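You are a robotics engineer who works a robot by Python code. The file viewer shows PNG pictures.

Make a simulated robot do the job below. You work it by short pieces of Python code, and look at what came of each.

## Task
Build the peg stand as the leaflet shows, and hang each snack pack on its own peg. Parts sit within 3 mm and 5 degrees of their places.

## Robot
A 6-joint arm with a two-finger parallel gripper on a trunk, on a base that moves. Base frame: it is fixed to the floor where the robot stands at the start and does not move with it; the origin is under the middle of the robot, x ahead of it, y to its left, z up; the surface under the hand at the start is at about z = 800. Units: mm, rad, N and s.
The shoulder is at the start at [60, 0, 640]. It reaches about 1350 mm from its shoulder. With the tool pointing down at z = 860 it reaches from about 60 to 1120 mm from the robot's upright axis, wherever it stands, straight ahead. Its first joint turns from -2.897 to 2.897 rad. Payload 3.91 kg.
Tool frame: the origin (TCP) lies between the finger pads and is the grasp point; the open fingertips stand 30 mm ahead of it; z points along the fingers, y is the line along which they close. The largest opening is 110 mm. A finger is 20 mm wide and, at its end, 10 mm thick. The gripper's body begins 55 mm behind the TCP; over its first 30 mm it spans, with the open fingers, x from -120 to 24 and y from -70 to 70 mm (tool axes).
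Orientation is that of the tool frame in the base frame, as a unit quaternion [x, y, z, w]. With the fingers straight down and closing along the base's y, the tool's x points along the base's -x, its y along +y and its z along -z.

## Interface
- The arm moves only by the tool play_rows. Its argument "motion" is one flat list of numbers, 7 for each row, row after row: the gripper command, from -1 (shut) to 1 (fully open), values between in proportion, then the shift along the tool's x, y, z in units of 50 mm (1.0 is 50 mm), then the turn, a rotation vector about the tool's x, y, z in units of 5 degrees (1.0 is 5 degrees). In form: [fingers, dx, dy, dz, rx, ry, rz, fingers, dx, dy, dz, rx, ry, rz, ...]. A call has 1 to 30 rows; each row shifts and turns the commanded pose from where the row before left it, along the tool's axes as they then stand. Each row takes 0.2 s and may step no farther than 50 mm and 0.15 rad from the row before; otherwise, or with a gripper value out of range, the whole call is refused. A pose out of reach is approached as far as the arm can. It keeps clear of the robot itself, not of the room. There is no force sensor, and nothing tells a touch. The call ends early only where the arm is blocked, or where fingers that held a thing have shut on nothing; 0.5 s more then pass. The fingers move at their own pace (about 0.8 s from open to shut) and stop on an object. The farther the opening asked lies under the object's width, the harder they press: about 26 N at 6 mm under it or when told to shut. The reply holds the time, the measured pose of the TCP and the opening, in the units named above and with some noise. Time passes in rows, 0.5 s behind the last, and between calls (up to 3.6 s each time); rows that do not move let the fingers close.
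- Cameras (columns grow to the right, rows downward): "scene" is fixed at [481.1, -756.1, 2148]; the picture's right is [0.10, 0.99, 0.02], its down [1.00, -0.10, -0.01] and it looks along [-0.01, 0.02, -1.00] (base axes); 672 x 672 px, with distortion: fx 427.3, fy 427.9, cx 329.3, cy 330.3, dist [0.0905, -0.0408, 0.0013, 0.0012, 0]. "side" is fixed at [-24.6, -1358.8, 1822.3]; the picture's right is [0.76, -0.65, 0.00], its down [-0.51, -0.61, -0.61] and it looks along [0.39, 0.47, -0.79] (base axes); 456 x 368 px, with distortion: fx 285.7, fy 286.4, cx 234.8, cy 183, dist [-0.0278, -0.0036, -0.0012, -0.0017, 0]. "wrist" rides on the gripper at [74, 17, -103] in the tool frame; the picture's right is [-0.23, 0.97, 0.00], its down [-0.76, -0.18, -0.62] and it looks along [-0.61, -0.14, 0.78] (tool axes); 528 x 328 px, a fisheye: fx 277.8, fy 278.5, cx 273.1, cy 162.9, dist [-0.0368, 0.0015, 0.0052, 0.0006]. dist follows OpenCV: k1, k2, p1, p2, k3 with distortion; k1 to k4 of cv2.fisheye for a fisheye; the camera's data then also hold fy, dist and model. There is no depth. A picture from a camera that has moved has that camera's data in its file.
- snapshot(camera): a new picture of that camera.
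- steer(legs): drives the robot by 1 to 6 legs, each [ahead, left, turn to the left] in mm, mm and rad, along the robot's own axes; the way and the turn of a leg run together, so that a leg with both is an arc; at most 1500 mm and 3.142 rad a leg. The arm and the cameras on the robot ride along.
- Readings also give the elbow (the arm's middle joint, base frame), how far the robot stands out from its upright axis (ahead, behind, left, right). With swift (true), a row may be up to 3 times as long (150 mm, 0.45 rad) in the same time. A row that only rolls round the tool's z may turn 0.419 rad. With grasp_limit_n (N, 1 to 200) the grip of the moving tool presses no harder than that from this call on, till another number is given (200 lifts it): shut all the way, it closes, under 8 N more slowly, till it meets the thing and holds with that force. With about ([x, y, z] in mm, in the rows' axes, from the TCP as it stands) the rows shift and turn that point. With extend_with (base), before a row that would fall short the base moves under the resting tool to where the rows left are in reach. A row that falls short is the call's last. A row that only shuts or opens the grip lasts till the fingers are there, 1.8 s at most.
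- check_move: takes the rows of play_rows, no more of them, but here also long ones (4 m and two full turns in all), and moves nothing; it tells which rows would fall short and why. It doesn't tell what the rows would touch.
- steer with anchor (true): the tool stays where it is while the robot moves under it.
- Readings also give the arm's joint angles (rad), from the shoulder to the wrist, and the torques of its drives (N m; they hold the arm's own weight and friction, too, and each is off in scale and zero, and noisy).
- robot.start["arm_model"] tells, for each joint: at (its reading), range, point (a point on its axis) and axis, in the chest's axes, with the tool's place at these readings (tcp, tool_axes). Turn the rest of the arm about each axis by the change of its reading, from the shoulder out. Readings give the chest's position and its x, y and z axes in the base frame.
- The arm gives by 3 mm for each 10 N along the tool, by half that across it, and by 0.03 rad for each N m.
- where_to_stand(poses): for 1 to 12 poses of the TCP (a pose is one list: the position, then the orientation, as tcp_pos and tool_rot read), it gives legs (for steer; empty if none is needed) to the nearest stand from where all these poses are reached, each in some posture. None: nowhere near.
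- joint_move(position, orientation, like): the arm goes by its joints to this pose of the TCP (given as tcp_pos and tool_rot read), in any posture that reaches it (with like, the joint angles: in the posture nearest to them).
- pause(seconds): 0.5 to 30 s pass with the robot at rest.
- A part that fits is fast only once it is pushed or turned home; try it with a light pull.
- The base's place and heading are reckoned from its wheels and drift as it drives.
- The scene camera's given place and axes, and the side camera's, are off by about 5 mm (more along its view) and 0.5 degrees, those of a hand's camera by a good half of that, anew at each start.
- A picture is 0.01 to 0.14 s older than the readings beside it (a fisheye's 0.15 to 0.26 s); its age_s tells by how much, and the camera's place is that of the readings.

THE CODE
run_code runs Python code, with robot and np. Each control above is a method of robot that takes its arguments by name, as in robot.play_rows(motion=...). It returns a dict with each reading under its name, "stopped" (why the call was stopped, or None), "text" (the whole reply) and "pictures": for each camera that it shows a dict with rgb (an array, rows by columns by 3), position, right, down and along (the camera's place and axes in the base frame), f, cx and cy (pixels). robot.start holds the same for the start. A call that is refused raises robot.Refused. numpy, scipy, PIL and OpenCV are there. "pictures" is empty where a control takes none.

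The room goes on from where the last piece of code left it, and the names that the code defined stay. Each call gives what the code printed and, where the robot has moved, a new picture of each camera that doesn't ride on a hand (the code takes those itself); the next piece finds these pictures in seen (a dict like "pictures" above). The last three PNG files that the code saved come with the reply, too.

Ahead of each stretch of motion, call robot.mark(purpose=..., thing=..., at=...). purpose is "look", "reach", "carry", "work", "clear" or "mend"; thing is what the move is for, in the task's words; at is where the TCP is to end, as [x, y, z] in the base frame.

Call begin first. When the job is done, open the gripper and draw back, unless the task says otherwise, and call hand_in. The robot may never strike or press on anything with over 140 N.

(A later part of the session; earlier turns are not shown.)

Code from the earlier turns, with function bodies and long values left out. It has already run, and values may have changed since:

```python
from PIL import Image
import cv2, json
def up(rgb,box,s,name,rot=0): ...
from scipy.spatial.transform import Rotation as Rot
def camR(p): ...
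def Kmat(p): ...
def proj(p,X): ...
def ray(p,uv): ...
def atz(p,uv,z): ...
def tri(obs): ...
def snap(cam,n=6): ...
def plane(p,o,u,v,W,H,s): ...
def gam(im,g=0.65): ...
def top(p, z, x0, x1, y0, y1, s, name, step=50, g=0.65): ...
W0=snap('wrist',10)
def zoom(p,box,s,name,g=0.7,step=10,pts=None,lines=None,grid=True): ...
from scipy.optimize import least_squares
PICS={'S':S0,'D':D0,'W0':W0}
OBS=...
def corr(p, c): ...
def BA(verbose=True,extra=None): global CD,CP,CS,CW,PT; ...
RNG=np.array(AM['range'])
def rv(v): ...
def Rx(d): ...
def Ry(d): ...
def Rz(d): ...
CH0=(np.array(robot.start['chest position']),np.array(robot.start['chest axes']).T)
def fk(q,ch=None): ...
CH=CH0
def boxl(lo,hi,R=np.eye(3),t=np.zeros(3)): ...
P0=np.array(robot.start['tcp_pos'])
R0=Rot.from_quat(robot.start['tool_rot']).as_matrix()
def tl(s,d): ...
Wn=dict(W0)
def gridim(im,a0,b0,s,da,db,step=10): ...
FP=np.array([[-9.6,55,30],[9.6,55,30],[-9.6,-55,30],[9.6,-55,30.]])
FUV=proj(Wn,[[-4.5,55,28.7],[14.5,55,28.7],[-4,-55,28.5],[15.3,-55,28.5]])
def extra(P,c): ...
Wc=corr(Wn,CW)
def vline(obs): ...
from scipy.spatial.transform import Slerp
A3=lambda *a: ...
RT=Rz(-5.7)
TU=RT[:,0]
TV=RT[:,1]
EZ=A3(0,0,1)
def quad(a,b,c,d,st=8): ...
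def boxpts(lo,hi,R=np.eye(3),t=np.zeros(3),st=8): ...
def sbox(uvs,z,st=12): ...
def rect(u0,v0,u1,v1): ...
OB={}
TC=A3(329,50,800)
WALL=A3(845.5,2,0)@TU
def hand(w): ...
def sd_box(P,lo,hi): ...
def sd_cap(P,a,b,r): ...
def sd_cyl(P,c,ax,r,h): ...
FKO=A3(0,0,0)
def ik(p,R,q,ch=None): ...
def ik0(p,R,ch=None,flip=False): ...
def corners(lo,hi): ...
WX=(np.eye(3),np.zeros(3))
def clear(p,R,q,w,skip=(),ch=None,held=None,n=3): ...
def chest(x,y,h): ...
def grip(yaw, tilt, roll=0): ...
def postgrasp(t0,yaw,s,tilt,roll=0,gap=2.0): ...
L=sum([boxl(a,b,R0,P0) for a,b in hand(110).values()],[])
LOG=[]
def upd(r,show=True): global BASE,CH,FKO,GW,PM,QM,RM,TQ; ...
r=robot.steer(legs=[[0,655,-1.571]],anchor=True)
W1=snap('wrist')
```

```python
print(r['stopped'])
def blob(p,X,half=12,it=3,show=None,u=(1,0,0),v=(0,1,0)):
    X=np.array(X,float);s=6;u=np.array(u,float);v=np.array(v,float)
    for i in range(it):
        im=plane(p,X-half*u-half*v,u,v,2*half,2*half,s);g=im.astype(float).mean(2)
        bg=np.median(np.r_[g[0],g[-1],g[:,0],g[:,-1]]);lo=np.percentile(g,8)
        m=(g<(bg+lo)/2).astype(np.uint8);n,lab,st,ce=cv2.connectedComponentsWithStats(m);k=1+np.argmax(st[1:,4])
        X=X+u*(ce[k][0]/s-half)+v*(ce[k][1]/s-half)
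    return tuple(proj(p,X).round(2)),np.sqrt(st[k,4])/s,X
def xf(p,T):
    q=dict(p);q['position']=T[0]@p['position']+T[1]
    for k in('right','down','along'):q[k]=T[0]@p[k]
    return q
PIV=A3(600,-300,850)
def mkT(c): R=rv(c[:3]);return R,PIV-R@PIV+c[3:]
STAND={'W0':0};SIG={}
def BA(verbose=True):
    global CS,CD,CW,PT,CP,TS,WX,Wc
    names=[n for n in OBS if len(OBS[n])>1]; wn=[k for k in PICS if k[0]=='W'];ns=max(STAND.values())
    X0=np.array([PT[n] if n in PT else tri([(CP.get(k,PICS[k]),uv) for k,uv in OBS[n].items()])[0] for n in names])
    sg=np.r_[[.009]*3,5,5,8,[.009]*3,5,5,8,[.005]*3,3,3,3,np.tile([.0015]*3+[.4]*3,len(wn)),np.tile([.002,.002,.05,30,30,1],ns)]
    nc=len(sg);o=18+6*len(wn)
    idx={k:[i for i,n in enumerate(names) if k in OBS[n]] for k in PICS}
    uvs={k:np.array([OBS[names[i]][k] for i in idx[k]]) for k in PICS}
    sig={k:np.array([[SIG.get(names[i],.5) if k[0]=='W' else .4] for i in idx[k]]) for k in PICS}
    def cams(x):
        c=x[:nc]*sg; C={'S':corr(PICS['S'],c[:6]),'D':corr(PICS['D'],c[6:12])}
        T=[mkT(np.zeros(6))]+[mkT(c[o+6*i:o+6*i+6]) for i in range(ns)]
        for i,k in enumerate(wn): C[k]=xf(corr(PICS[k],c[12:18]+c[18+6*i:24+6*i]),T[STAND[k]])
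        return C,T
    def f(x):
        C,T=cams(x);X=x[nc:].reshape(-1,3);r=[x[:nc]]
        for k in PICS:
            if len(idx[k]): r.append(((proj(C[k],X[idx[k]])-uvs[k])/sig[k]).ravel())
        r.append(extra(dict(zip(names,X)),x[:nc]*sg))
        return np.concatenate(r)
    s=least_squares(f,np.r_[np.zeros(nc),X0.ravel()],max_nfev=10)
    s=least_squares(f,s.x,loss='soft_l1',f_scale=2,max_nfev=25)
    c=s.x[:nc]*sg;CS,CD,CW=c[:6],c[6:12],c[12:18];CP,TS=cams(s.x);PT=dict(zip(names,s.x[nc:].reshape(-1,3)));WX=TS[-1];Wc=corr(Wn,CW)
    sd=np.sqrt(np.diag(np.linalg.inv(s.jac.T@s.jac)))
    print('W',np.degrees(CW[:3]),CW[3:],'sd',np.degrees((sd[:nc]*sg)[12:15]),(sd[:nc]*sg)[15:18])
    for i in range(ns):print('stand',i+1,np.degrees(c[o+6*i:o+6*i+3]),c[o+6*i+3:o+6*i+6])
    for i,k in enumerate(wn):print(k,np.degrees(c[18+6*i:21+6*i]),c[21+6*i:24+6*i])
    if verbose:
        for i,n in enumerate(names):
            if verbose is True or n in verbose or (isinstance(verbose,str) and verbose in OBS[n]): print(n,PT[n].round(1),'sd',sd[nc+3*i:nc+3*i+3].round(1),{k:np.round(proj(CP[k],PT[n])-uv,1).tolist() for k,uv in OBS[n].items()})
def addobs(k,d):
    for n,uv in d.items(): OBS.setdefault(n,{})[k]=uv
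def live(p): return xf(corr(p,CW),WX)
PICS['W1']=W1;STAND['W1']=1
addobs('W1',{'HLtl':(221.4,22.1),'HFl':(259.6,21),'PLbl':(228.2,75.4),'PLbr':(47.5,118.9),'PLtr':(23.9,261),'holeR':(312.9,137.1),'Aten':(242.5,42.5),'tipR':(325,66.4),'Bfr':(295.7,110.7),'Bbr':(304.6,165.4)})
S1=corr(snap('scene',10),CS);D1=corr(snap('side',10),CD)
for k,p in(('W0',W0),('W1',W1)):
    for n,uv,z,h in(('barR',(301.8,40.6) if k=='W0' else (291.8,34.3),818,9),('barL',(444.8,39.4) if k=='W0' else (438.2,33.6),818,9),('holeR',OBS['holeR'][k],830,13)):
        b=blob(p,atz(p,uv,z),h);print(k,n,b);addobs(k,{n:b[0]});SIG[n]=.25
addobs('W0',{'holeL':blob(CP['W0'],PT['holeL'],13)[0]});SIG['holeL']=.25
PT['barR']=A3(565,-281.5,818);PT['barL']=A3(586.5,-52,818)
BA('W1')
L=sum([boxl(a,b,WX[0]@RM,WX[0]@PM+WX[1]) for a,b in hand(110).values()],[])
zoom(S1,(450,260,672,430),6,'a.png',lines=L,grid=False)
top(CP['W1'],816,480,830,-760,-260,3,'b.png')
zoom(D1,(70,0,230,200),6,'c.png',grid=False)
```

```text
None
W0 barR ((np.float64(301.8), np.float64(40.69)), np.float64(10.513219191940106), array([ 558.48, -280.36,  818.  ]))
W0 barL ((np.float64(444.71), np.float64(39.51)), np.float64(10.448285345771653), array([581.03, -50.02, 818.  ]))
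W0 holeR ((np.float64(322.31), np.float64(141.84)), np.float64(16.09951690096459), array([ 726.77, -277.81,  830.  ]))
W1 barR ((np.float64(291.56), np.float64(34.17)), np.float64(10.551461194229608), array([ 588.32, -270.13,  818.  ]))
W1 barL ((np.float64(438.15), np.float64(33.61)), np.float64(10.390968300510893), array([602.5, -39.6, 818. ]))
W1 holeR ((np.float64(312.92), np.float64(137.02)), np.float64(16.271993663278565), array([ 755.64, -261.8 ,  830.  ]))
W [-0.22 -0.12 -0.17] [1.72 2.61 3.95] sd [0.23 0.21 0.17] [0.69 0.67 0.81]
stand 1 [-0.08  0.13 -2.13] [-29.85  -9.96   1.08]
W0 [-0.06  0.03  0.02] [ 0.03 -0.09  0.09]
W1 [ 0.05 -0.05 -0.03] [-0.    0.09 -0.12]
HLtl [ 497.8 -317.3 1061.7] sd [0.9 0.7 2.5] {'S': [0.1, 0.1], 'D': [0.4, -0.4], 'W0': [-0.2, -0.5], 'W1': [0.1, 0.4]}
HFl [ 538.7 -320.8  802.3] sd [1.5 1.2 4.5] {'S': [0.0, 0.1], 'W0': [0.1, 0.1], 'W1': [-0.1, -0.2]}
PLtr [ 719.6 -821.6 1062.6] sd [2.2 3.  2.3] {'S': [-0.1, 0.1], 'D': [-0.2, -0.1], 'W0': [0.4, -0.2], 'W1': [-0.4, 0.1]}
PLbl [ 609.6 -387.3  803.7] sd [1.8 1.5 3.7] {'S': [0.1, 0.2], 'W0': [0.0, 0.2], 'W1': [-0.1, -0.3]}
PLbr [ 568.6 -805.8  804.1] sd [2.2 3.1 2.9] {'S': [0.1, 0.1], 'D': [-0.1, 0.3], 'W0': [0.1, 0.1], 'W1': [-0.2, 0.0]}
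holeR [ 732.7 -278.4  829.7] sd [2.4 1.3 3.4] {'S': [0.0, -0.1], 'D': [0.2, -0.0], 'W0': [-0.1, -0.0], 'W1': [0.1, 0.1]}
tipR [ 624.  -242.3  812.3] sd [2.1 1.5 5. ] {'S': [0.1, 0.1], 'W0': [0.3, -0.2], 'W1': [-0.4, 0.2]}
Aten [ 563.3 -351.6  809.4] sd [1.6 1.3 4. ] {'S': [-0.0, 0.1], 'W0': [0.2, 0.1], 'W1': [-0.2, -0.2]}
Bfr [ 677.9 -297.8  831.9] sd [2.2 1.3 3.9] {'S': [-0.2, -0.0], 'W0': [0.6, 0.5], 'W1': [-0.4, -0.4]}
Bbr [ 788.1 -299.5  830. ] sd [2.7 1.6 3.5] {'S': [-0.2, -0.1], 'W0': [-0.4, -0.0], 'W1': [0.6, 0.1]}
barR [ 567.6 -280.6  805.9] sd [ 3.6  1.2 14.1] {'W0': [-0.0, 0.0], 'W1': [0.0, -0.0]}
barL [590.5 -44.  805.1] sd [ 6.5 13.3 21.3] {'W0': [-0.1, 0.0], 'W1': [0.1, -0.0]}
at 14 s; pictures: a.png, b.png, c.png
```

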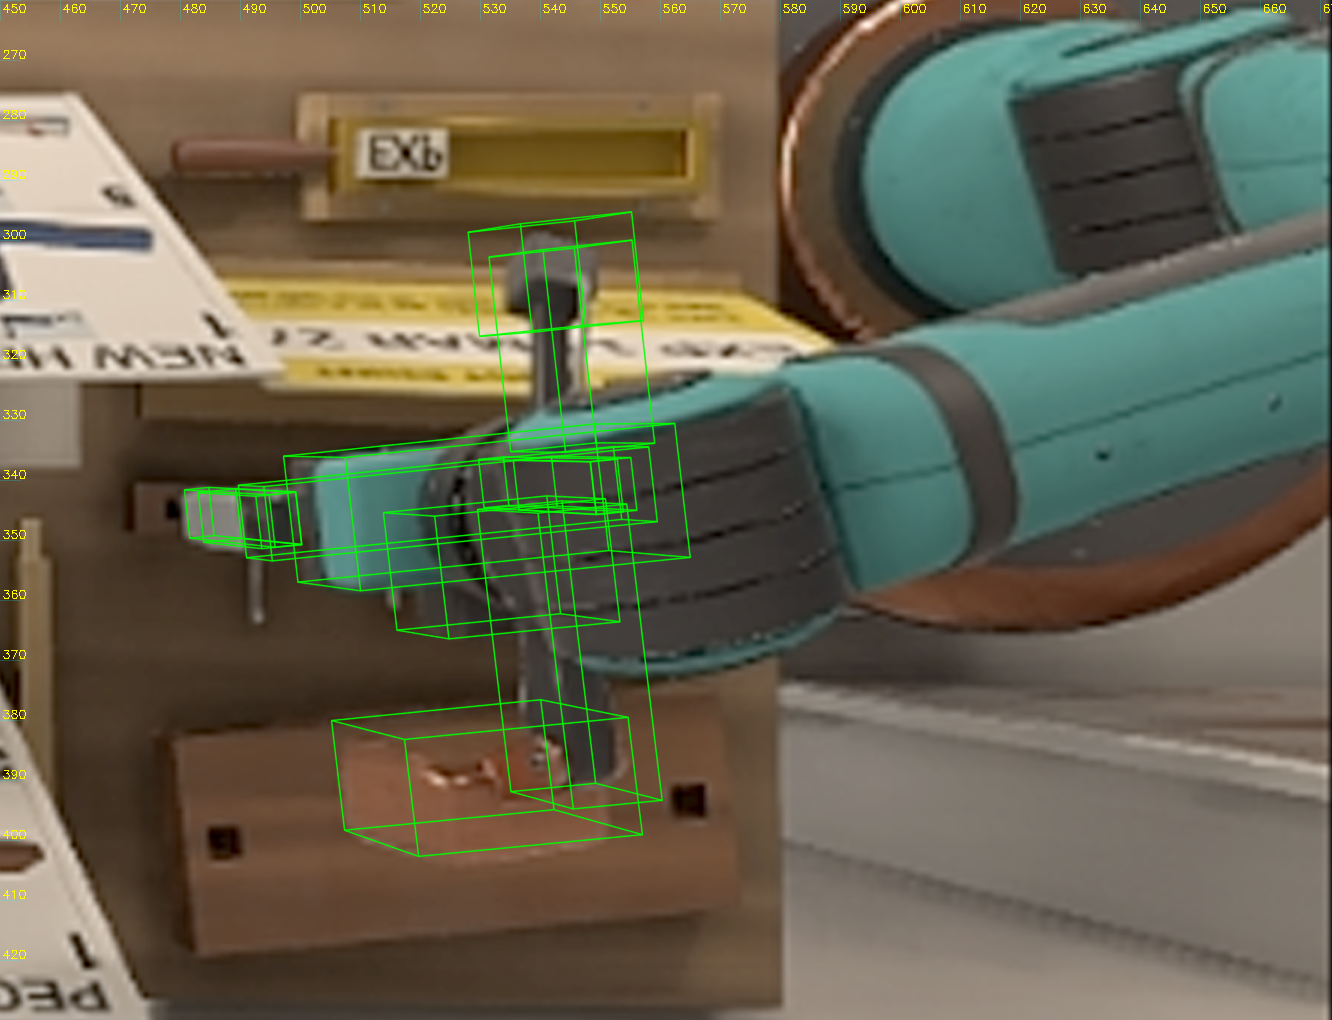

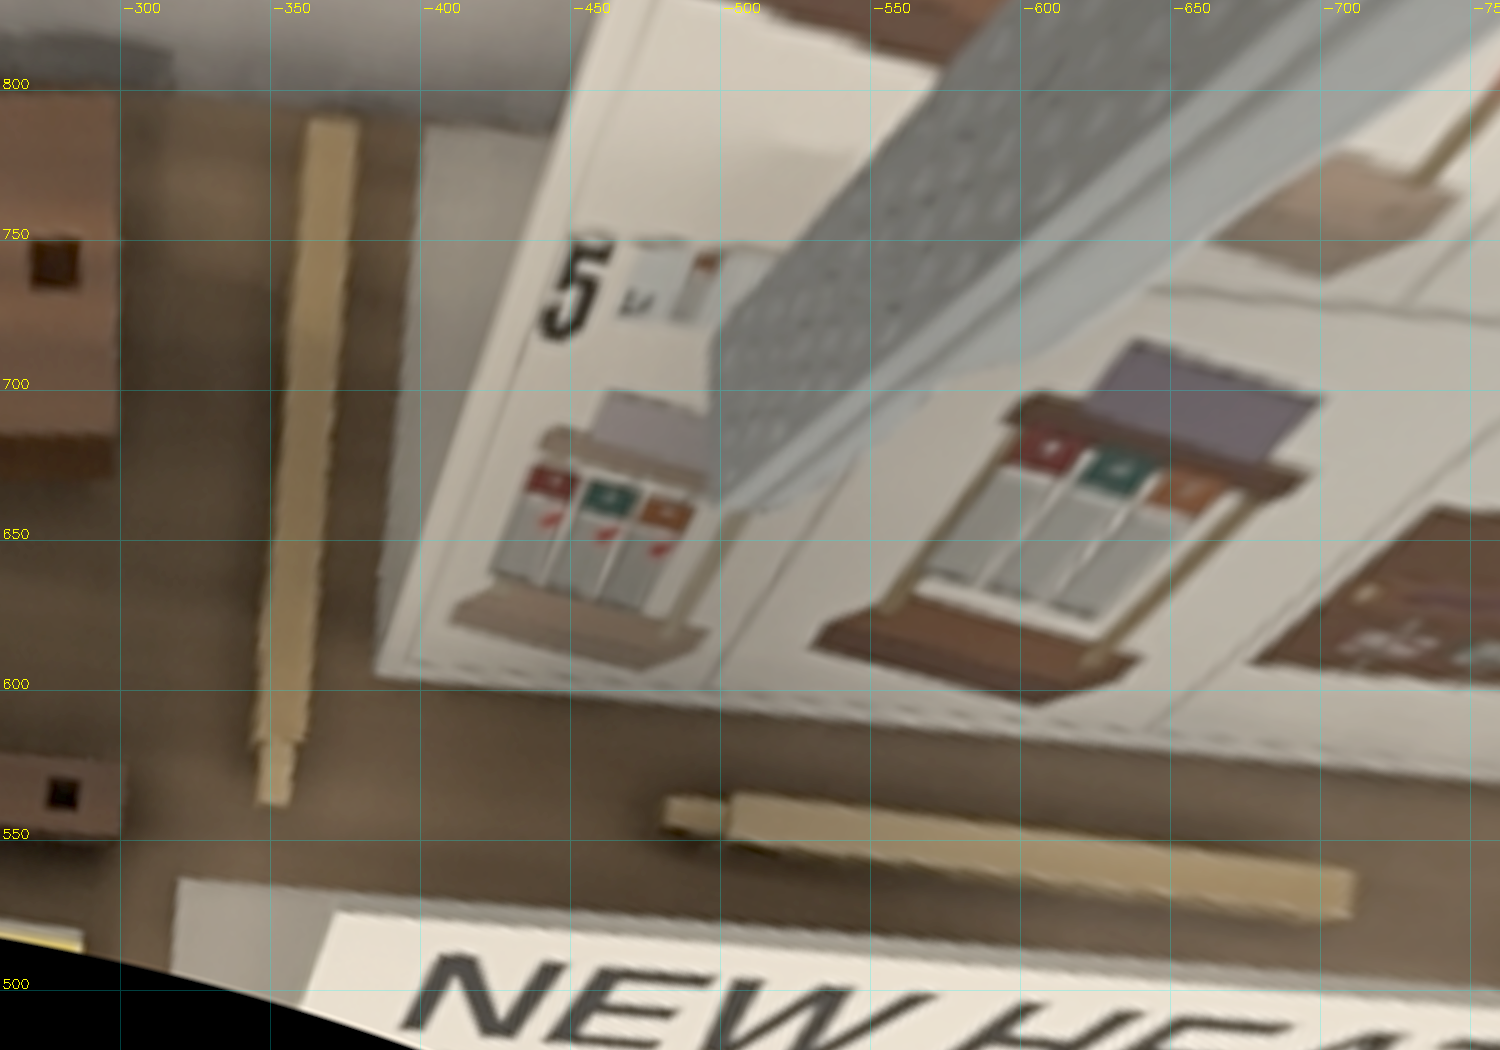

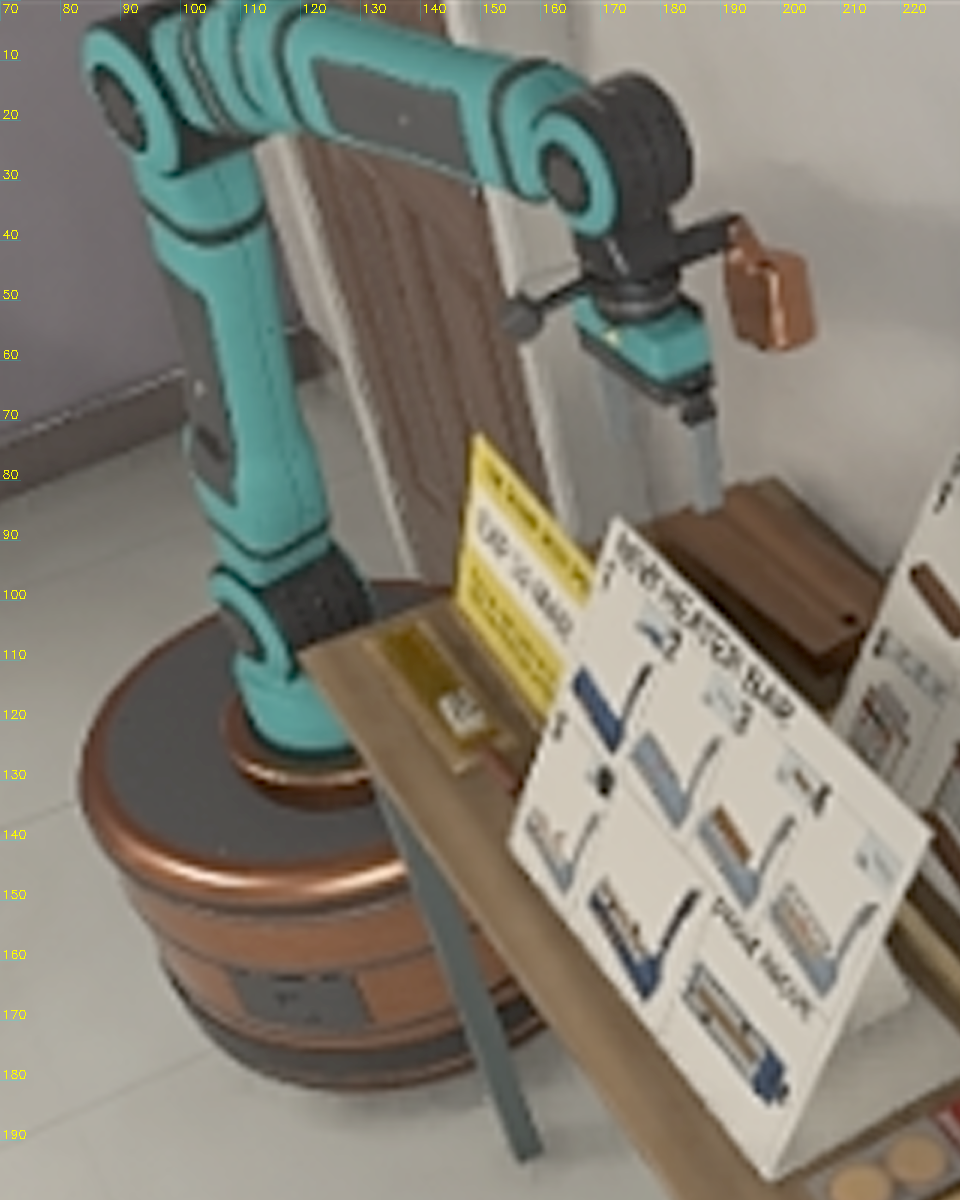

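```python
def room(p,R): return WX[0]@p+WX[1],WX[0]@R
def unroom(p,R): return WX[0].T@(p-WX[1]),WX[0].T@R
CMD=(PM.copy(),RM.copy());GCMD=110
def plan(wps,start=None,w0=None,blend=.6,v=220,om=.68):
    # wps: (p,R,opening[,speed]) in the room frame
    p,R=start or room(*CMD);w=GCMD if w0 is None else w0
    T=[0];P=[p];Rs=[R];Ws=[w]
    for wp in wps:
        vv=wp[3] if len(wp)>3 else v
        T.append(T[-1]+max(np.linalg.norm(wp[0]-P[-1])/vv,Rot.from_matrix(Rs[-1].T@wp[1]).magnitude()/om,.02));P.append(np.array(wp[0],float));Rs.append(wp[1]);Ws.append(wp[2])
    T=np.array(T);P=np.array(P);n=int(np.ceil((T[-1]+blend)/.2-1e-6));T*=(n*.2-blend)/T[-1]
    sl=Slerp(T,Rot.from_matrix(Rs));out=[]
    for i in range(1,n+1):
        ts=np.clip(i*.2-np.linspace(0,blend,13),0,T[-1])
        out.append((np.array([np.interp(ts,T,P[:,k]).mean() for k in range(3)]),sl(ts).mean().as_matrix(),float(np.interp(ts,T,Ws).mean())))
    return out
def check(path,skip=(),held=None,q=None,ch=None,w=None,every=1,n=2):
    q=QM if q is None else q
    for i,(p,R,ww) in enumerate(path):
        pb,Rb=unroom(p,R);qn,ok=ik(pb,Rb,q,ch);dq=np.abs(qn-q).max();q=qn
        lim=np.any((q<RNG[:,0]-1e-6)|(q>RNG[:,1]+1e-6))
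        c=clear(pb,Rb,q,ww if w is None else w,skip,ch,held,n)
        if i%every==0 or i==len(path)-1 or c[0][0]<12 or lim or not ok:print(i,p.round(0),q.round(2),'dq%.2f'%dq,'' if ok else 'NOIK','LIMIT' if lim else '',c)
    return q
def rows(path):
    p,R=CMD;m=[]
    for pp,RR,w in path:
        pp,RR=unroom(pp,RR)
        m+=[float(np.clip(w/55-1,-1,1))]+list(R.T@(pp-p)/50)+list(np.degrees(Rot.from_matrix(R.T@RR).as_rotvec())/5);p,R=pp,RR
    return [float(x) for x in m]
def go(path,**kw):
    global CMD,GCMD,r
    for i in range(0,len(path),30):
        part=path[i:i+30]
        r=robot.play_rows(motion=rows(part),**kw);upd(r,False)
        CMD=unroom(*part[-1][:2]);GCMD=part[-1][2]
        ex=[l for l in r['text'].split('\n') if l.split(':')[0] not in robot.start]
        print('t',r['time_s'],'room',room(PM,RM)[0].round(1),'err',(WX[0]@(PM-CMD[0])).round(1),np.degrees(WX[0]@Rot.from_matrix(RM@CMD[1].T).as_rotvec()).round(2),'w',GW,'tq',TQ,r['stopped'],ex)
        if r['stopped'] or np.linalg.norm(PM-CMD[0])>15:
            raise RuntimeError('stopped '+r['text'])
pB,RB,dB=postgrasp((558.5,-483),-96.6,70,40)
print(pB,dB)
pc,Rc=room(*CMD)
path=plan([(A3(590,-430,1060),grip(-85,25),45),(pB+A3(12,10,130),RB,34),(pB+A3(6,10,55),RB,34,150)])
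q=check(path)
check(plan([(pB,RB,34,80)],start=path[-1][:2],w0=34),q=q,skip=('postB',),n=3)
print(robot.check_move(motion=rows(path))['text'])
```

```text
[ 552.71 -533.02  831.41] 30.558552575779128
0 [ 551. -306. 1102.] [-0.17  0.16  0.    1.33  0.    1.64 -1.37] dq0.02   [(45.1, 'f2', 'heater'), (82.2, 'f2', 'gus0')]
1 [ 553. -311. 1100.] [-0.17  0.16  0.    1.33  0.02  1.62 -1.31] dq0.06   [(43.8, 'f2', 'heater'), (78.7, 'f2', 'gus0')]
2 [ 556. -320. 1097.] [-0.17  0.16  0.    1.33  0.03  1.59 -1.2 ] dq0.10   [(41.5, 'f2', 'heater'), (73.7, 'f2', 'gus0')]
3 [ 559. -331. 1093.] [-0.17  0.17  0.    1.33  0.05  1.54 -1.08] dq0.13   [(39.4, 'f2', 'heater'), (68.5, 'f2', 'gus0')]
4 [ 563. -342. 1089.] [-0.16  0.17  0.    1.34  0.06  1.5  -0.95] dq0.13   [(38.3, 'f2', 'heater'), (64.6, 'f2', 'gus0')]
5 [ 566. -354. 1086.] [-0.16  0.18  0.    1.34  0.07  1.45 -0.82] dq0.13   [(38.2, 'f2', 'heater'), (62.0, 'f2', 'gus0')]
6 [ 570. -365. 1082.] [-0.17  0.18  0.    1.35  0.07  1.39 -0.69] dq0.13   [(38.9, 'f2', 'heater'), (60.9, 'f2', 'gus0')]
7 [ 573. -376. 1078.] [-0.17  0.19  0.    1.35  0.06  1.34 -0.56] dq0.13   [(39.0, 'g2', 'heater'), (61.5, 'f2', 'gus0')]
8 [ 577. -387. 1074.] [-0.18  0.19  0.    1.35  0.05  1.29 -0.42] dq0.14   [(40.3, 'g2', 'heater'), (63.8, 'f2', 'gus0')]
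9 [ 580. -398. 1071.] [-0.18  0.2   0.    1.36  0.03  1.25 -0.28] dq0.14   [(43.3, 'g2', 'heater'), (67.8, 'f2', 'gus0')]
10 [ 584. -409. 1067.] [-0.19  0.21  0.    1.36  0.01  1.2  -0.14] dq0.15   [(48.1, 'g2', 'heater'), (71.7, 'g2', 'gus0')]
11 [ 586. -422. 1061.] [-0.2   0.22  0.    1.36 -0.03  1.15  0.01] dq0.14   [(49.4, 'body', 'heater'), (74.8, 'g2', 'gus0')]
12 [ 585. -441. 1046.] [-0.2   0.23  0.    1.38 -0.07  1.07  0.13] dq0.12   [(38.2, 'body', 'heater'), (70.3, 'body', 'gus0')]
13 [ 580. -465. 1023.] [-0.2   0.25  0.    1.41 -0.12  0.96  0.24] dq0.11   [(30.0, 'body', 'heater'), (54.0, 'body', 'gus0')]
14 [ 573. -492.  993.] [-0.2   0.28  0.    1.44 -0.2   0.84  0.34] dq0.12   [(27.1, 'body', 'heater'), (48.3, 'body', 'gus0')]
15 [ 567. -511.  962.] [-0.19  0.3   0.    1.48 -0.27  0.74  0.43] dq0.10   [(25.8, 'body', 'heater'), (43.5, 'body', 'gus0')]
16 [ 563. -521.  931.] [-0.19  0.32  0.    1.51 -0.32  0.66  0.5 ] dq0.07   [(22.3, 'wrist', 'heater'), (39.3, 'body', 'gus0')]
17 [ 560. -523.  907.] [-0.19  0.33  0.    1.55 -0.34  0.62  0.53] dq0.04   [(17.7, 'wrist', 'heater'), (34.9, 'body', 'gus0')]
18 [ 559. -523.  892.] [-0.18  0.33  0.    1.57 -0.35  0.6   0.54] dq0.02   [(14.7, 'fore', 'heater'), (31.9, 'body', 'gus0')]
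19 [ 559. -523.  886.] [-0.18  0.34  0.    1.57 -0.36  0.59  0.54] dq0.01   [(13.2, 'fore', 'heater'), (30.8, 'body', 'gus0')]
0 [ 558. -524.  884.] [-0.18  0.34  0.    1.58 -0.36  0.58  0.55] dq0.00   [(12.5, 'fore', 'heater'), (30.6, 'body', 'gus0'), (34.7, 'f1', 'pegleaf')]
1 [ 558. -525.  877.] [-0.18  0.34  0.    1.58 -0.36  0.57  0.55] dq0.01   [(11.0, 'fore', 'heater'), (30.4, 'body', 'gus0'), (31.7, 'f1', 'pegleaf')]
2 [ 556. -527.  866.] [-0.18  0.35  0.    1.59 -0.37  0.55  0.56] dq0.02   [(9.5, 'fore', 'heater'), (27.0, 'f1', 'pegleaf'), (27.2, 'wrist', 'gus0')]
3 [ 555. -529.  852.] [-0.18  0.36  0.    1.6  -0.38  0.53  0.57] dq0.02   [(9.3, 'fore', 'heater'), (21.2, 'f1', 'pegleaf'), (22.8, 'wrist', 'gus0')]
4 [ 554. -531.  841.] [-0.18  0.37  0.    1.61 -0.39  0.52  0.58] dq0.02   [(10.3, 'fore', 'heater'), (16.3, 'f1', 'pegleaf'), (19.4, 'wrist', 'gus0')]
5 [ 553. -533.  834.] [-0.17  0.38  0.    1.62 -0.4   0.51  0.59] dq0.01   [(11.5, 'fore', 'heater'), (14.2, 'body', 'pegleaf'), (17.1, 'wrist', 'gus0')]
6 [ 553. -533.  831.] [-0.17  0.38  0.    1.62 -0.4   0.5   0.59] dq0.00   [(12.0, 'fore', 'heater'), (13.4, 'body', 'pegleaf'), (16.5, 'wrist', 'gus0')]
every row is in reach
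at 14 s; pictures: scene, side
```

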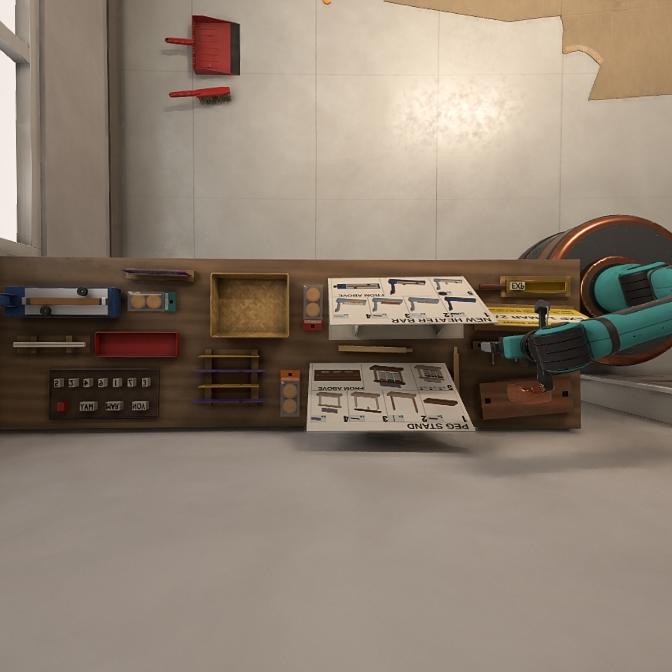

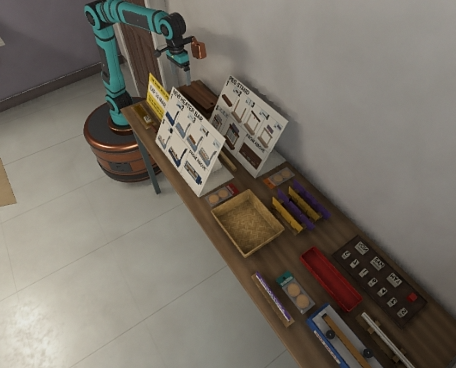

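```python
pB,RB,dB=postgrasp((558.5,-483),-96.6,64,40)
path=plan([(A3(595,-430,1060),grip(-85,25),45),(pB+A3(24,10,135),RB,34),(pB+A3(17,10,62),RB,34,150)])
def mark(purpose,thing,p): robot.mark(purpose=purpose,thing=thing,at=[float(round(x,1)) for x in unroom(p,np.eye(3))[0]])
mark('reach','post between the leaflets',pB)
go(path)
W2=snap('wrist');S1=corr(snap('scene',6),CS)
zoom(live(W2),(0,0,528,250),2.8,'a.png',step=20,lines=boxl((20,-8,0),(230,8,16),Rz(-96.6),A3(558.5,-483,800)),pts=list(PT.values()),grid=False)
L=sum([boxl(a,b,WX[0]@RM,WX[0]@PM+WX[1]) for a,b in hand(GW).values()],[])
zoom(S1,(380,270,620,430),6,'b.png',lines=L,grid=False)
```

```text
t 18.9 room [ 568.5 -516.9  895. ] err [-1.9  0.2  1.5] [0.39 0.08 0.16] w 34.5 tq [  2.47 -47.92   0.54 -26.97   0.24  -0.84   0.11] None ["joints allow a turn about the tool's z of: [2.443, -3.491]"]
at 19 s; pictures: scene, side, a.png, b.png
```

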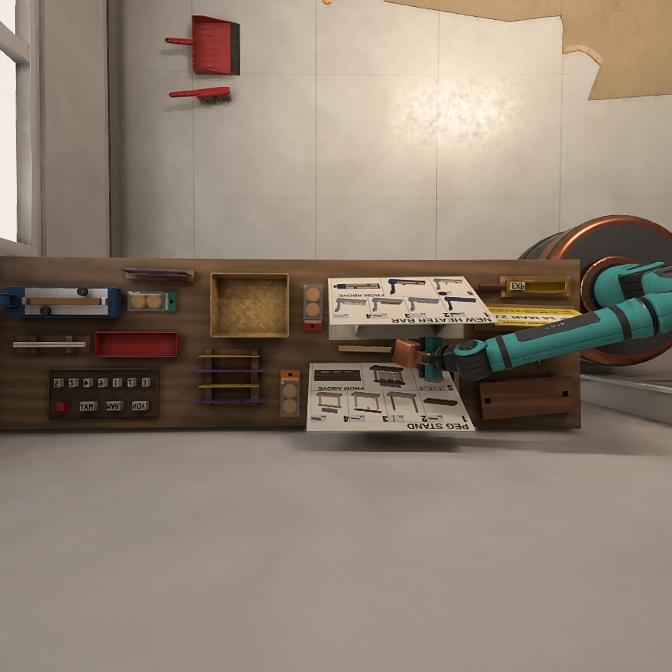

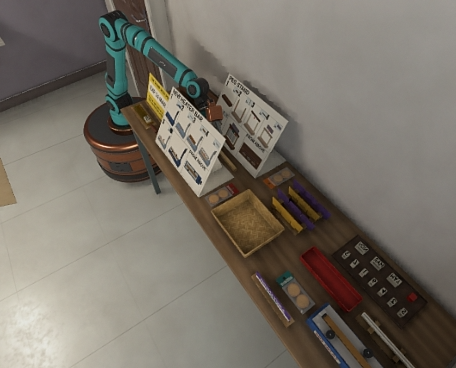

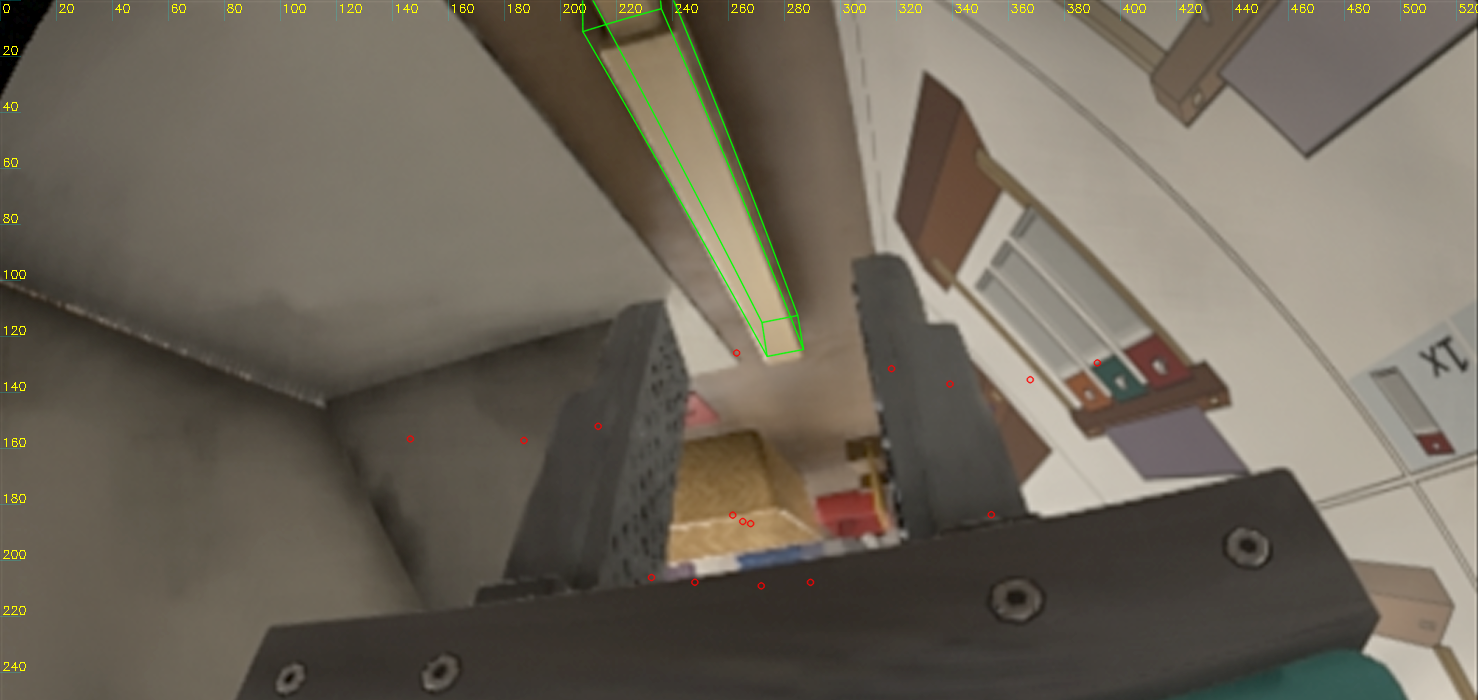

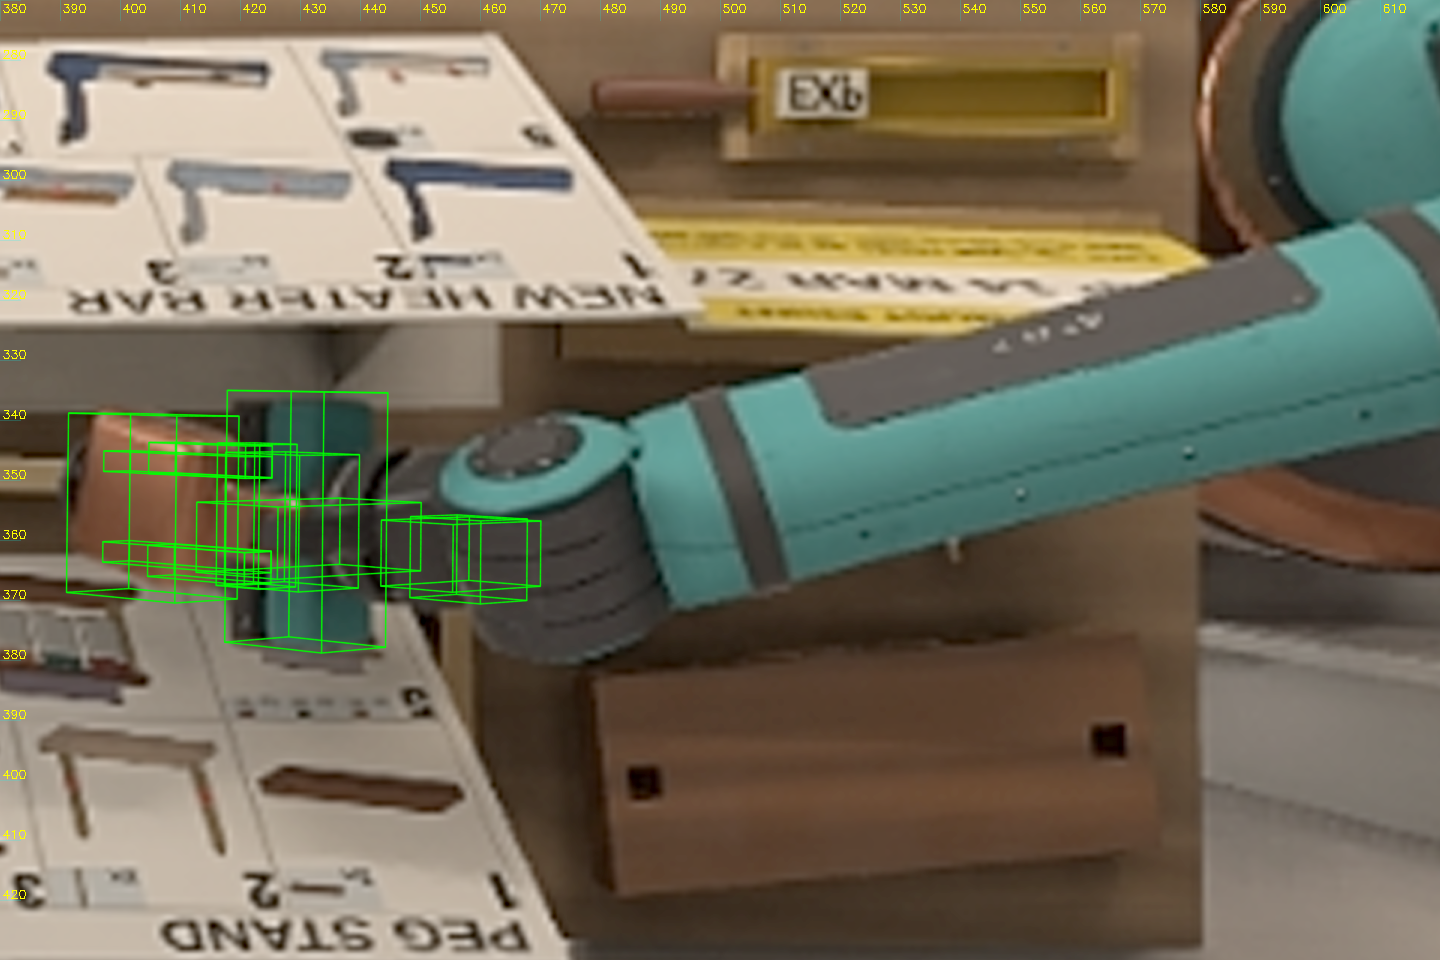

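```python
def multi(items,name,cols=3,size=480,g=.8):
    ims=[]
    for p,c,h in items:
        x0,y0=int(round(c[0]-h)),int(round(c[1]-h));s=size/(2*h)
        ims.append(zoom(p,(x0,y0,x0+2*h,y0+2*h),s,None,g=g,step=5 if h<=25 else 10)[:size,:size]);print(len(ims)-1,'origin',x0,y0,'scale',s)
    while len(ims)%cols:ims.append(np.zeros_like(ims[0]))
    Image.fromarray(np.vstack([np.hstack(ims[i:i+cols]) for i in range(0,len(ims),cols)])).save(name)
    return [(int(round(c[0]-h)),int(round(c[1]-h)),size/(2*h),cols,size) for p,c,h in items]
def pk(M,x,y):
    cols,size=M[0][3:];i=int(y//size)*cols+int(x//size);return (M[i][0]+(x%size)/M[i][2],M[i][1]+(y%size)/M[i][2])
Ma=multi([(W2,(227,16),20),(W2,(272,126),20),(W2,(402,130),24),(W1,(150,68),20),(W1,(64,92),20),(W1,(120,140),20)],'a.png')
Mb=multi([(W2,(340,64),48),(W2,(420,160),40),(W1,(124,125),30),(W0,(158,73),20),(W0,(70,98),20),(W0,(130,135),30)],'b.png')
print(r['text'])
```

```text
0 origin 207 -4 scale 12.0
1 origin 252 106 scale 12.0
2 origin 378 106 scale 10.0
3 origin 130 48 scale 12.0
4 origin 44 72 scale 12.0
5 origin 100 120 scale 12.0
0 origin 292 16 scale 5.0
1 origin 380 120 scale 6.0
2 origin 94 95 scale 8.0
3 origin 138 53 scale 12.0
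4 origin 50 78 scale 12.0
5 origin 100 105 scale 8.0
time_s: 18.9
tcp_pos: [605.9, -506.9, 893.6]
tool_rot: [0.69, 0.64, -0.248, 0.23]
gripper_width: 34.5
joint angles: [-0.199, 0.323, 0.0, 1.574, -0.361, 0.604, 0.553]
joint torques: [2.47, -47.92, 0.54, -26.97, 0.24, -0.84, 0.11]
elbow: [484.9, 144.5, 1187.6]
joints allow a turn about the tool's z of: [2.443, -3.491]
robot x, y, heading: [422.2, 430.9, -1.519]
stands out: [1017.0, 305.0, 305.0, 305.0]
chest position: [427.5, 368.2, 638.9]
chest axes: [[0.0483, -0.9988, -0.0045], [0.9988, 0.0483, -0.0007], [0.0009, -0.0045, 1.0]]
at 19 s; pictures: a.png, b.png
```

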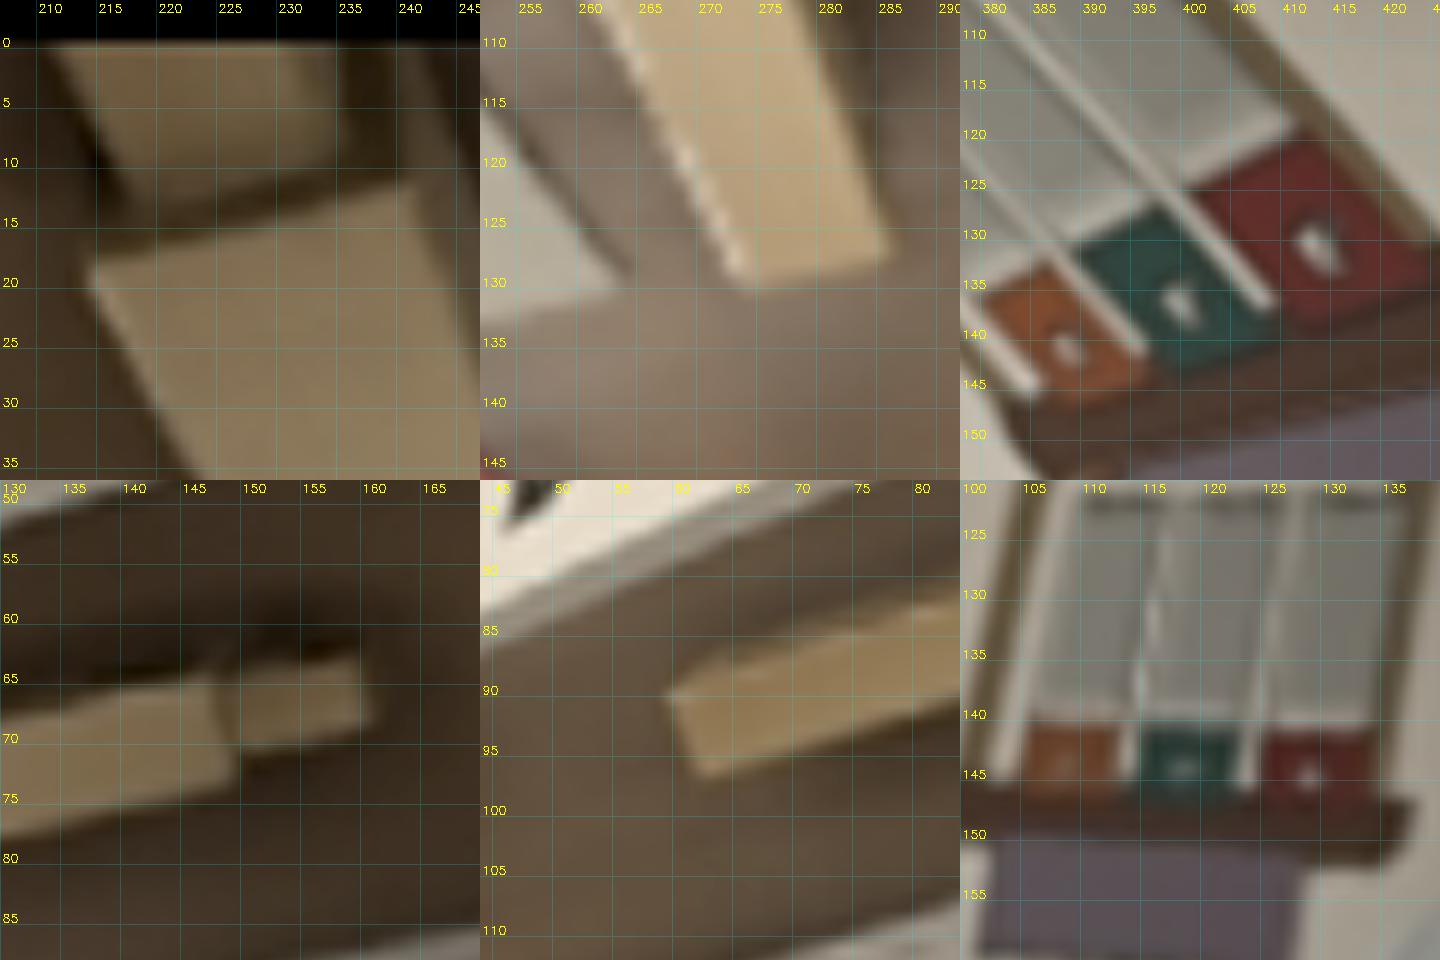

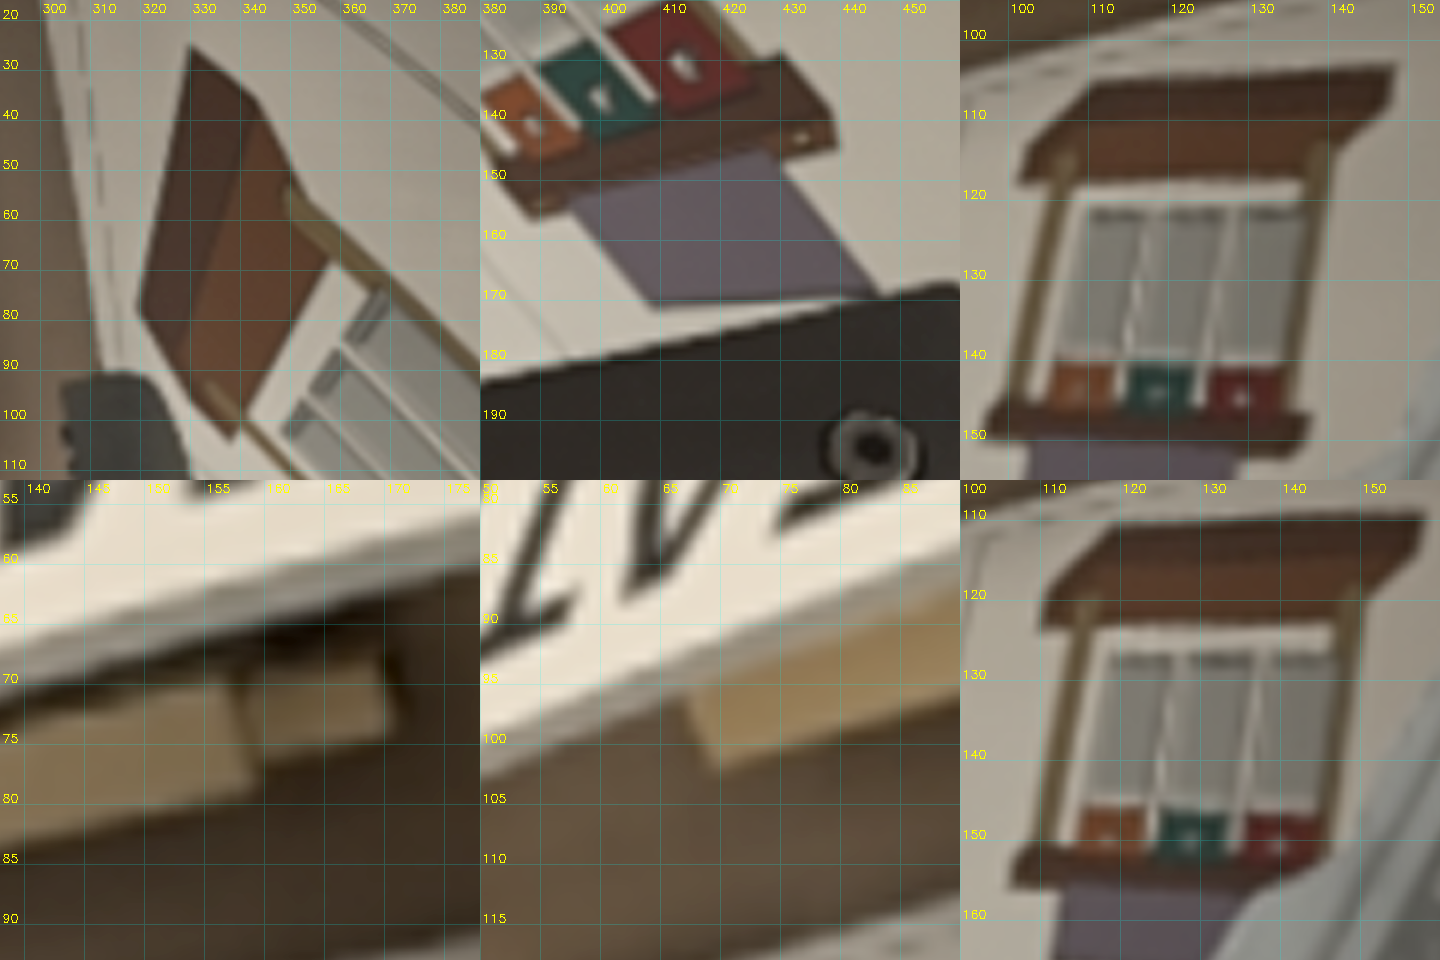

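```python
PICS['W2']=W2;STAND['W2']=1;CP['W2']=live(W2)
a=lambda x,y:pk(Ma,x,y);b=lambda x,y:pk(Mb,x,y)
addobs('W2',{'Bs0':a(84,260),'Bs1':a(407,184),'Be0':a(741,293),'Be1':a(897,259),'HFr':a(625,290),'Lr':a(1317,248),'Lg':a(1181,305),'Lo':a(1069,350),'L1':b(191,42),'L2':b(137,310),'L3':b(233,445),'L4':b(534,224)})
addobs('W1',{'Bs0':a(209,677),'Bs1':a(236,784),'Be0':a(666,694),'Be1':a(705,782),'Lr':a(1309,777),'Lg':a(1184,769),'Lo':a(1066,768),'L1':b(1400,61),'L2':b(1092,85),'L3':b(1016,187),'L4':b(979,433)})
addobs('W0',{'Bs0':b(226,676),'Bs1':b(256,791),'Be1':b(719,773),'Lr':b(1280,844),'Lg':b(1191,838),'Lo':b(1107,838),'L1':b(1429,509),'L2':b(1112,527),'L3':b(1036,633),'L4':b(1004,890)})
BA('W2')
print(np.linalg.norm(PT['Bs0']-PT['Bs1']),np.linalg.norm(PT['Be0']-PT['Be1']),np.linalg.norm(PT['Be0']+PT['Be1']-PT['Bs0']-PT['Bs1'])/2)
print({k:PT[k] for k in('holeR','holeL','HFl','HLtl','PLbl')})
top(CP['W2'],816,480,620,-760,-460,4,'a.png',step=20)
```

```text
W [-0.39 -0.24 -0.22] [1.75 2.36 2.47] sd [0.18 0.17 0.13] [0.65 0.6  0.79]
stand 1 [-0.03  0.16 -2.07] [-30.01  -9.01   1.19]
W0 [-0.07  0.03  0.01] [ 0.02 -0.09  0.11]
W1 [ 0.02 -0.18 -0.03] [-0.27  0.25 -0.2 ]
W2 [ 0.02  0.02 -0.01] [-0.11 -0.18 -0.22]
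HFr [ 502.  -740.5  805.7] sd [1.6 2.4 1.8] {'S': [-0.0, -0.1], 'D': [0.3, -0.2], 'W2': [-0.1, -0.1]}
Bs0 [ 549.9 -503.3  819. ] sd [1.2 1.4 1.7] {'W2': [-0.1, -0.1], 'W1': [-0.2, -0.2], 'W0': [-0.1, 0.7]}
Bs1 [ 565.2 -504.7  820.4] sd [1.1 1.5 1.8] {'W2': [-0.1, -0.1], 'W1': [-0.1, 0.1], 'W0': [-0.1, 0.2]}
Be0 [ 523.1 -709.   820.3] sd [1.6 3.1 2.1] {'W2': [0.1, 0.0], 'W1': [0.0, -0.2]}
Be1 [ 539.5 -709.8  820.3] sd [1.5 2.8 2.1] {'W2': [0.3, 0.1], 'W1': [0.0, -0.2], 'W0': [-0.0, -0.3]}
Lr [ 641.3 -548.6  892.9] sd [1.2 1.6 1.2] {'W2': [0.1, 0.0], 'W1': [0.0, -0.4], 'W0': [-0.2, -0.0]}
Lg [ 637.4 -570.5  889.6] sd [1.3 1.7 1.2] {'W2': [-0.0, -0.0], 'W1': [-0.0, -0.1], 'W0': [0.1, 0.2]}
Lo [ 633.6 -593.4  886.1] sd [1.3 1.8 1.3] {'W2': [0.2, 0.0], 'W1': [-0.3, -0.3], 'W0': [0.1, -0.1]}
L1 [ 608.6 -520.   833.8] sd [1.1 1.9 1.8] {'W2': [-0.2, -0.1], 'W1': [-0.2, 0.5], 'W0': [0.1, 0.2]}
L2 [ 593.6 -606.3  819.7] sd [1.2 2.2 1.8] {'W2': [0.3, 0.1], 'W1': [-0.1, -0.3], 'W0': [0.1, -0.3]}
L3 [ 603.9 -623.8  840. ] sd [1.3 2.2 1.7] {'W2': [0.0, 0.0], 'W1': [-0.1, 0.1], 'W0': [0.1, -0.2]}
L4 [ 635.  -620.3  893.2] sd [1.3 2.  1.3] {'W2': [-0.3, -0.1], 'W1': [-0.1, 1.1], 'W0': [0.4, -0.2]}
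15.47294930621351 16.397987991570677 207.07283529733408
{'holeR': array([ 731.9 , -279.51,  832.25]), 'holeL': array([732.04, -49.38, 831.22]), 'HFl': array([ 538.4 , -321.77,  804.45]), 'HLtl': array([ 497.14, -317.45, 1062.55]), 'PLbl': array([ 609.17, -388.24,  806.05])}
at 19 s; pictures: a.png
```

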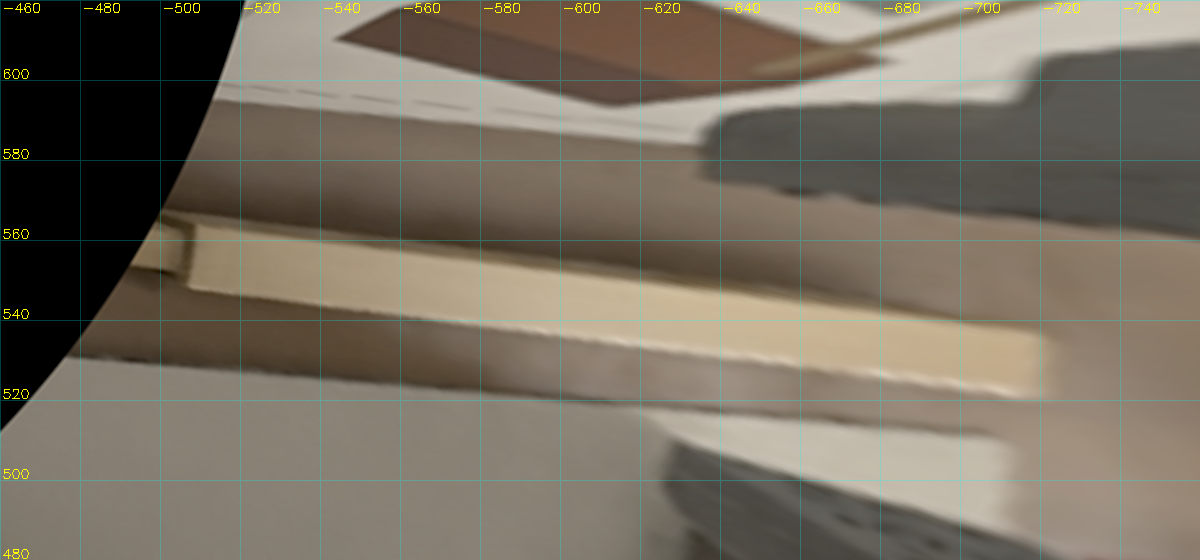

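```python
ZT=803.5
def rebase():
    global CMD
    CMD=(PM.copy(),RM.copy())
def toolpose(p):
    # finer tool orientation from the wrist picture's axes
    return camR(p).T@camR(Wn)
rebase()
pB,RB,dB=postgrasp((557.5,-504),-97.25,44,40,gap=2.5);pB=pB+(ZT-800)*EZ
path=plan([(pB+A3(3,2,22),RB,34,120),(pB,RB,34,60)],blend=.4)
check(path,skip=('postB',))
go(path)
W3=snap('wrist')
zoom(live(W3),(100,0,428,230),4,'a.png',step=20,lines=boxl((0,-8,0),(207,8,16),Rz(-97.25),A3(557.5,-504,ZT)),grid=False)
p,R=room(*CMD)
go([(p,R,0)])
W4=snap('wrist')
zoom(live(W4),(100,0,428,230),4,'b.png',step=20,lines=boxl((0,-8,0),(207,8,16),Rz(-97.25),A3(557.5,-504,ZT)),grid=False)
GP=room(PM,RM)
```

```text
0 [ 567. -517.  890.] [-0.2   0.33  0.    1.58 -0.36  0.6   0.56] dq0.00   [(21.4, 'fore', 'heater'), (30.8, 'f1', 'pegleaf')]
1 [ 563. -521.  875.] [-0.19  0.34  0.    1.59 -0.38  0.58  0.57] dq0.02   [(16.2, 'fore', 'heater'), (26.9, 'f1', 'pegleaf')]
2 [ 558. -525.  858.] [-0.19  0.35  0.    1.6  -0.39  0.55  0.59] dq0.03   [(12.9, 'fore', 'heater'), (21.9, 'f1', 'pegleaf')]
3 [ 556. -527.  846.] [-0.18  0.36  0.    1.61 -0.41  0.53  0.61] dq0.02   [(12.9, 'fore', 'heater'), (17.6, 'f1', 'pegleaf')]
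4 [ 555. -527.  838.] [-0.18  0.36  0.    1.62 -0.41  0.52  0.62] dq0.01   [(13.9, 'fore', 'heater'), (14.7, 'body', 'pegleaf')]
5 [ 554. -528.  835.] [-0.18  0.37  0.    1.62 -0.42  0.51  0.62] dq0.00   [(13.4, 'body', 'pegleaf'), (14.3, 'fore', 'heater')]
t 20.6 room [ 555.5 -527.   834. ] err [ 1.1  0.7 -1.4] [ 0.07  0.17 -0.  ] w 34.5 tq [  2.53 -51.34   0.56 -26.52   0.14  -0.74   0.2 ] None ["joints allow a turn about the tool's z of: [2.269, -3.665]"]
t 21.2 room [ 556.6 -527.3  834.9] err [ 2.2  0.5 -0.5] [-0.4  -0.23 -0.02] w 14.9 tq [  2.22 -50.68   0.53 -26.91   0.25  -0.71   0.1 ] None ["joints allow a turn about the tool's z of: [2.269, -3.665]"]
at 21 s; pictures: scene, side, a.png, b.png
```

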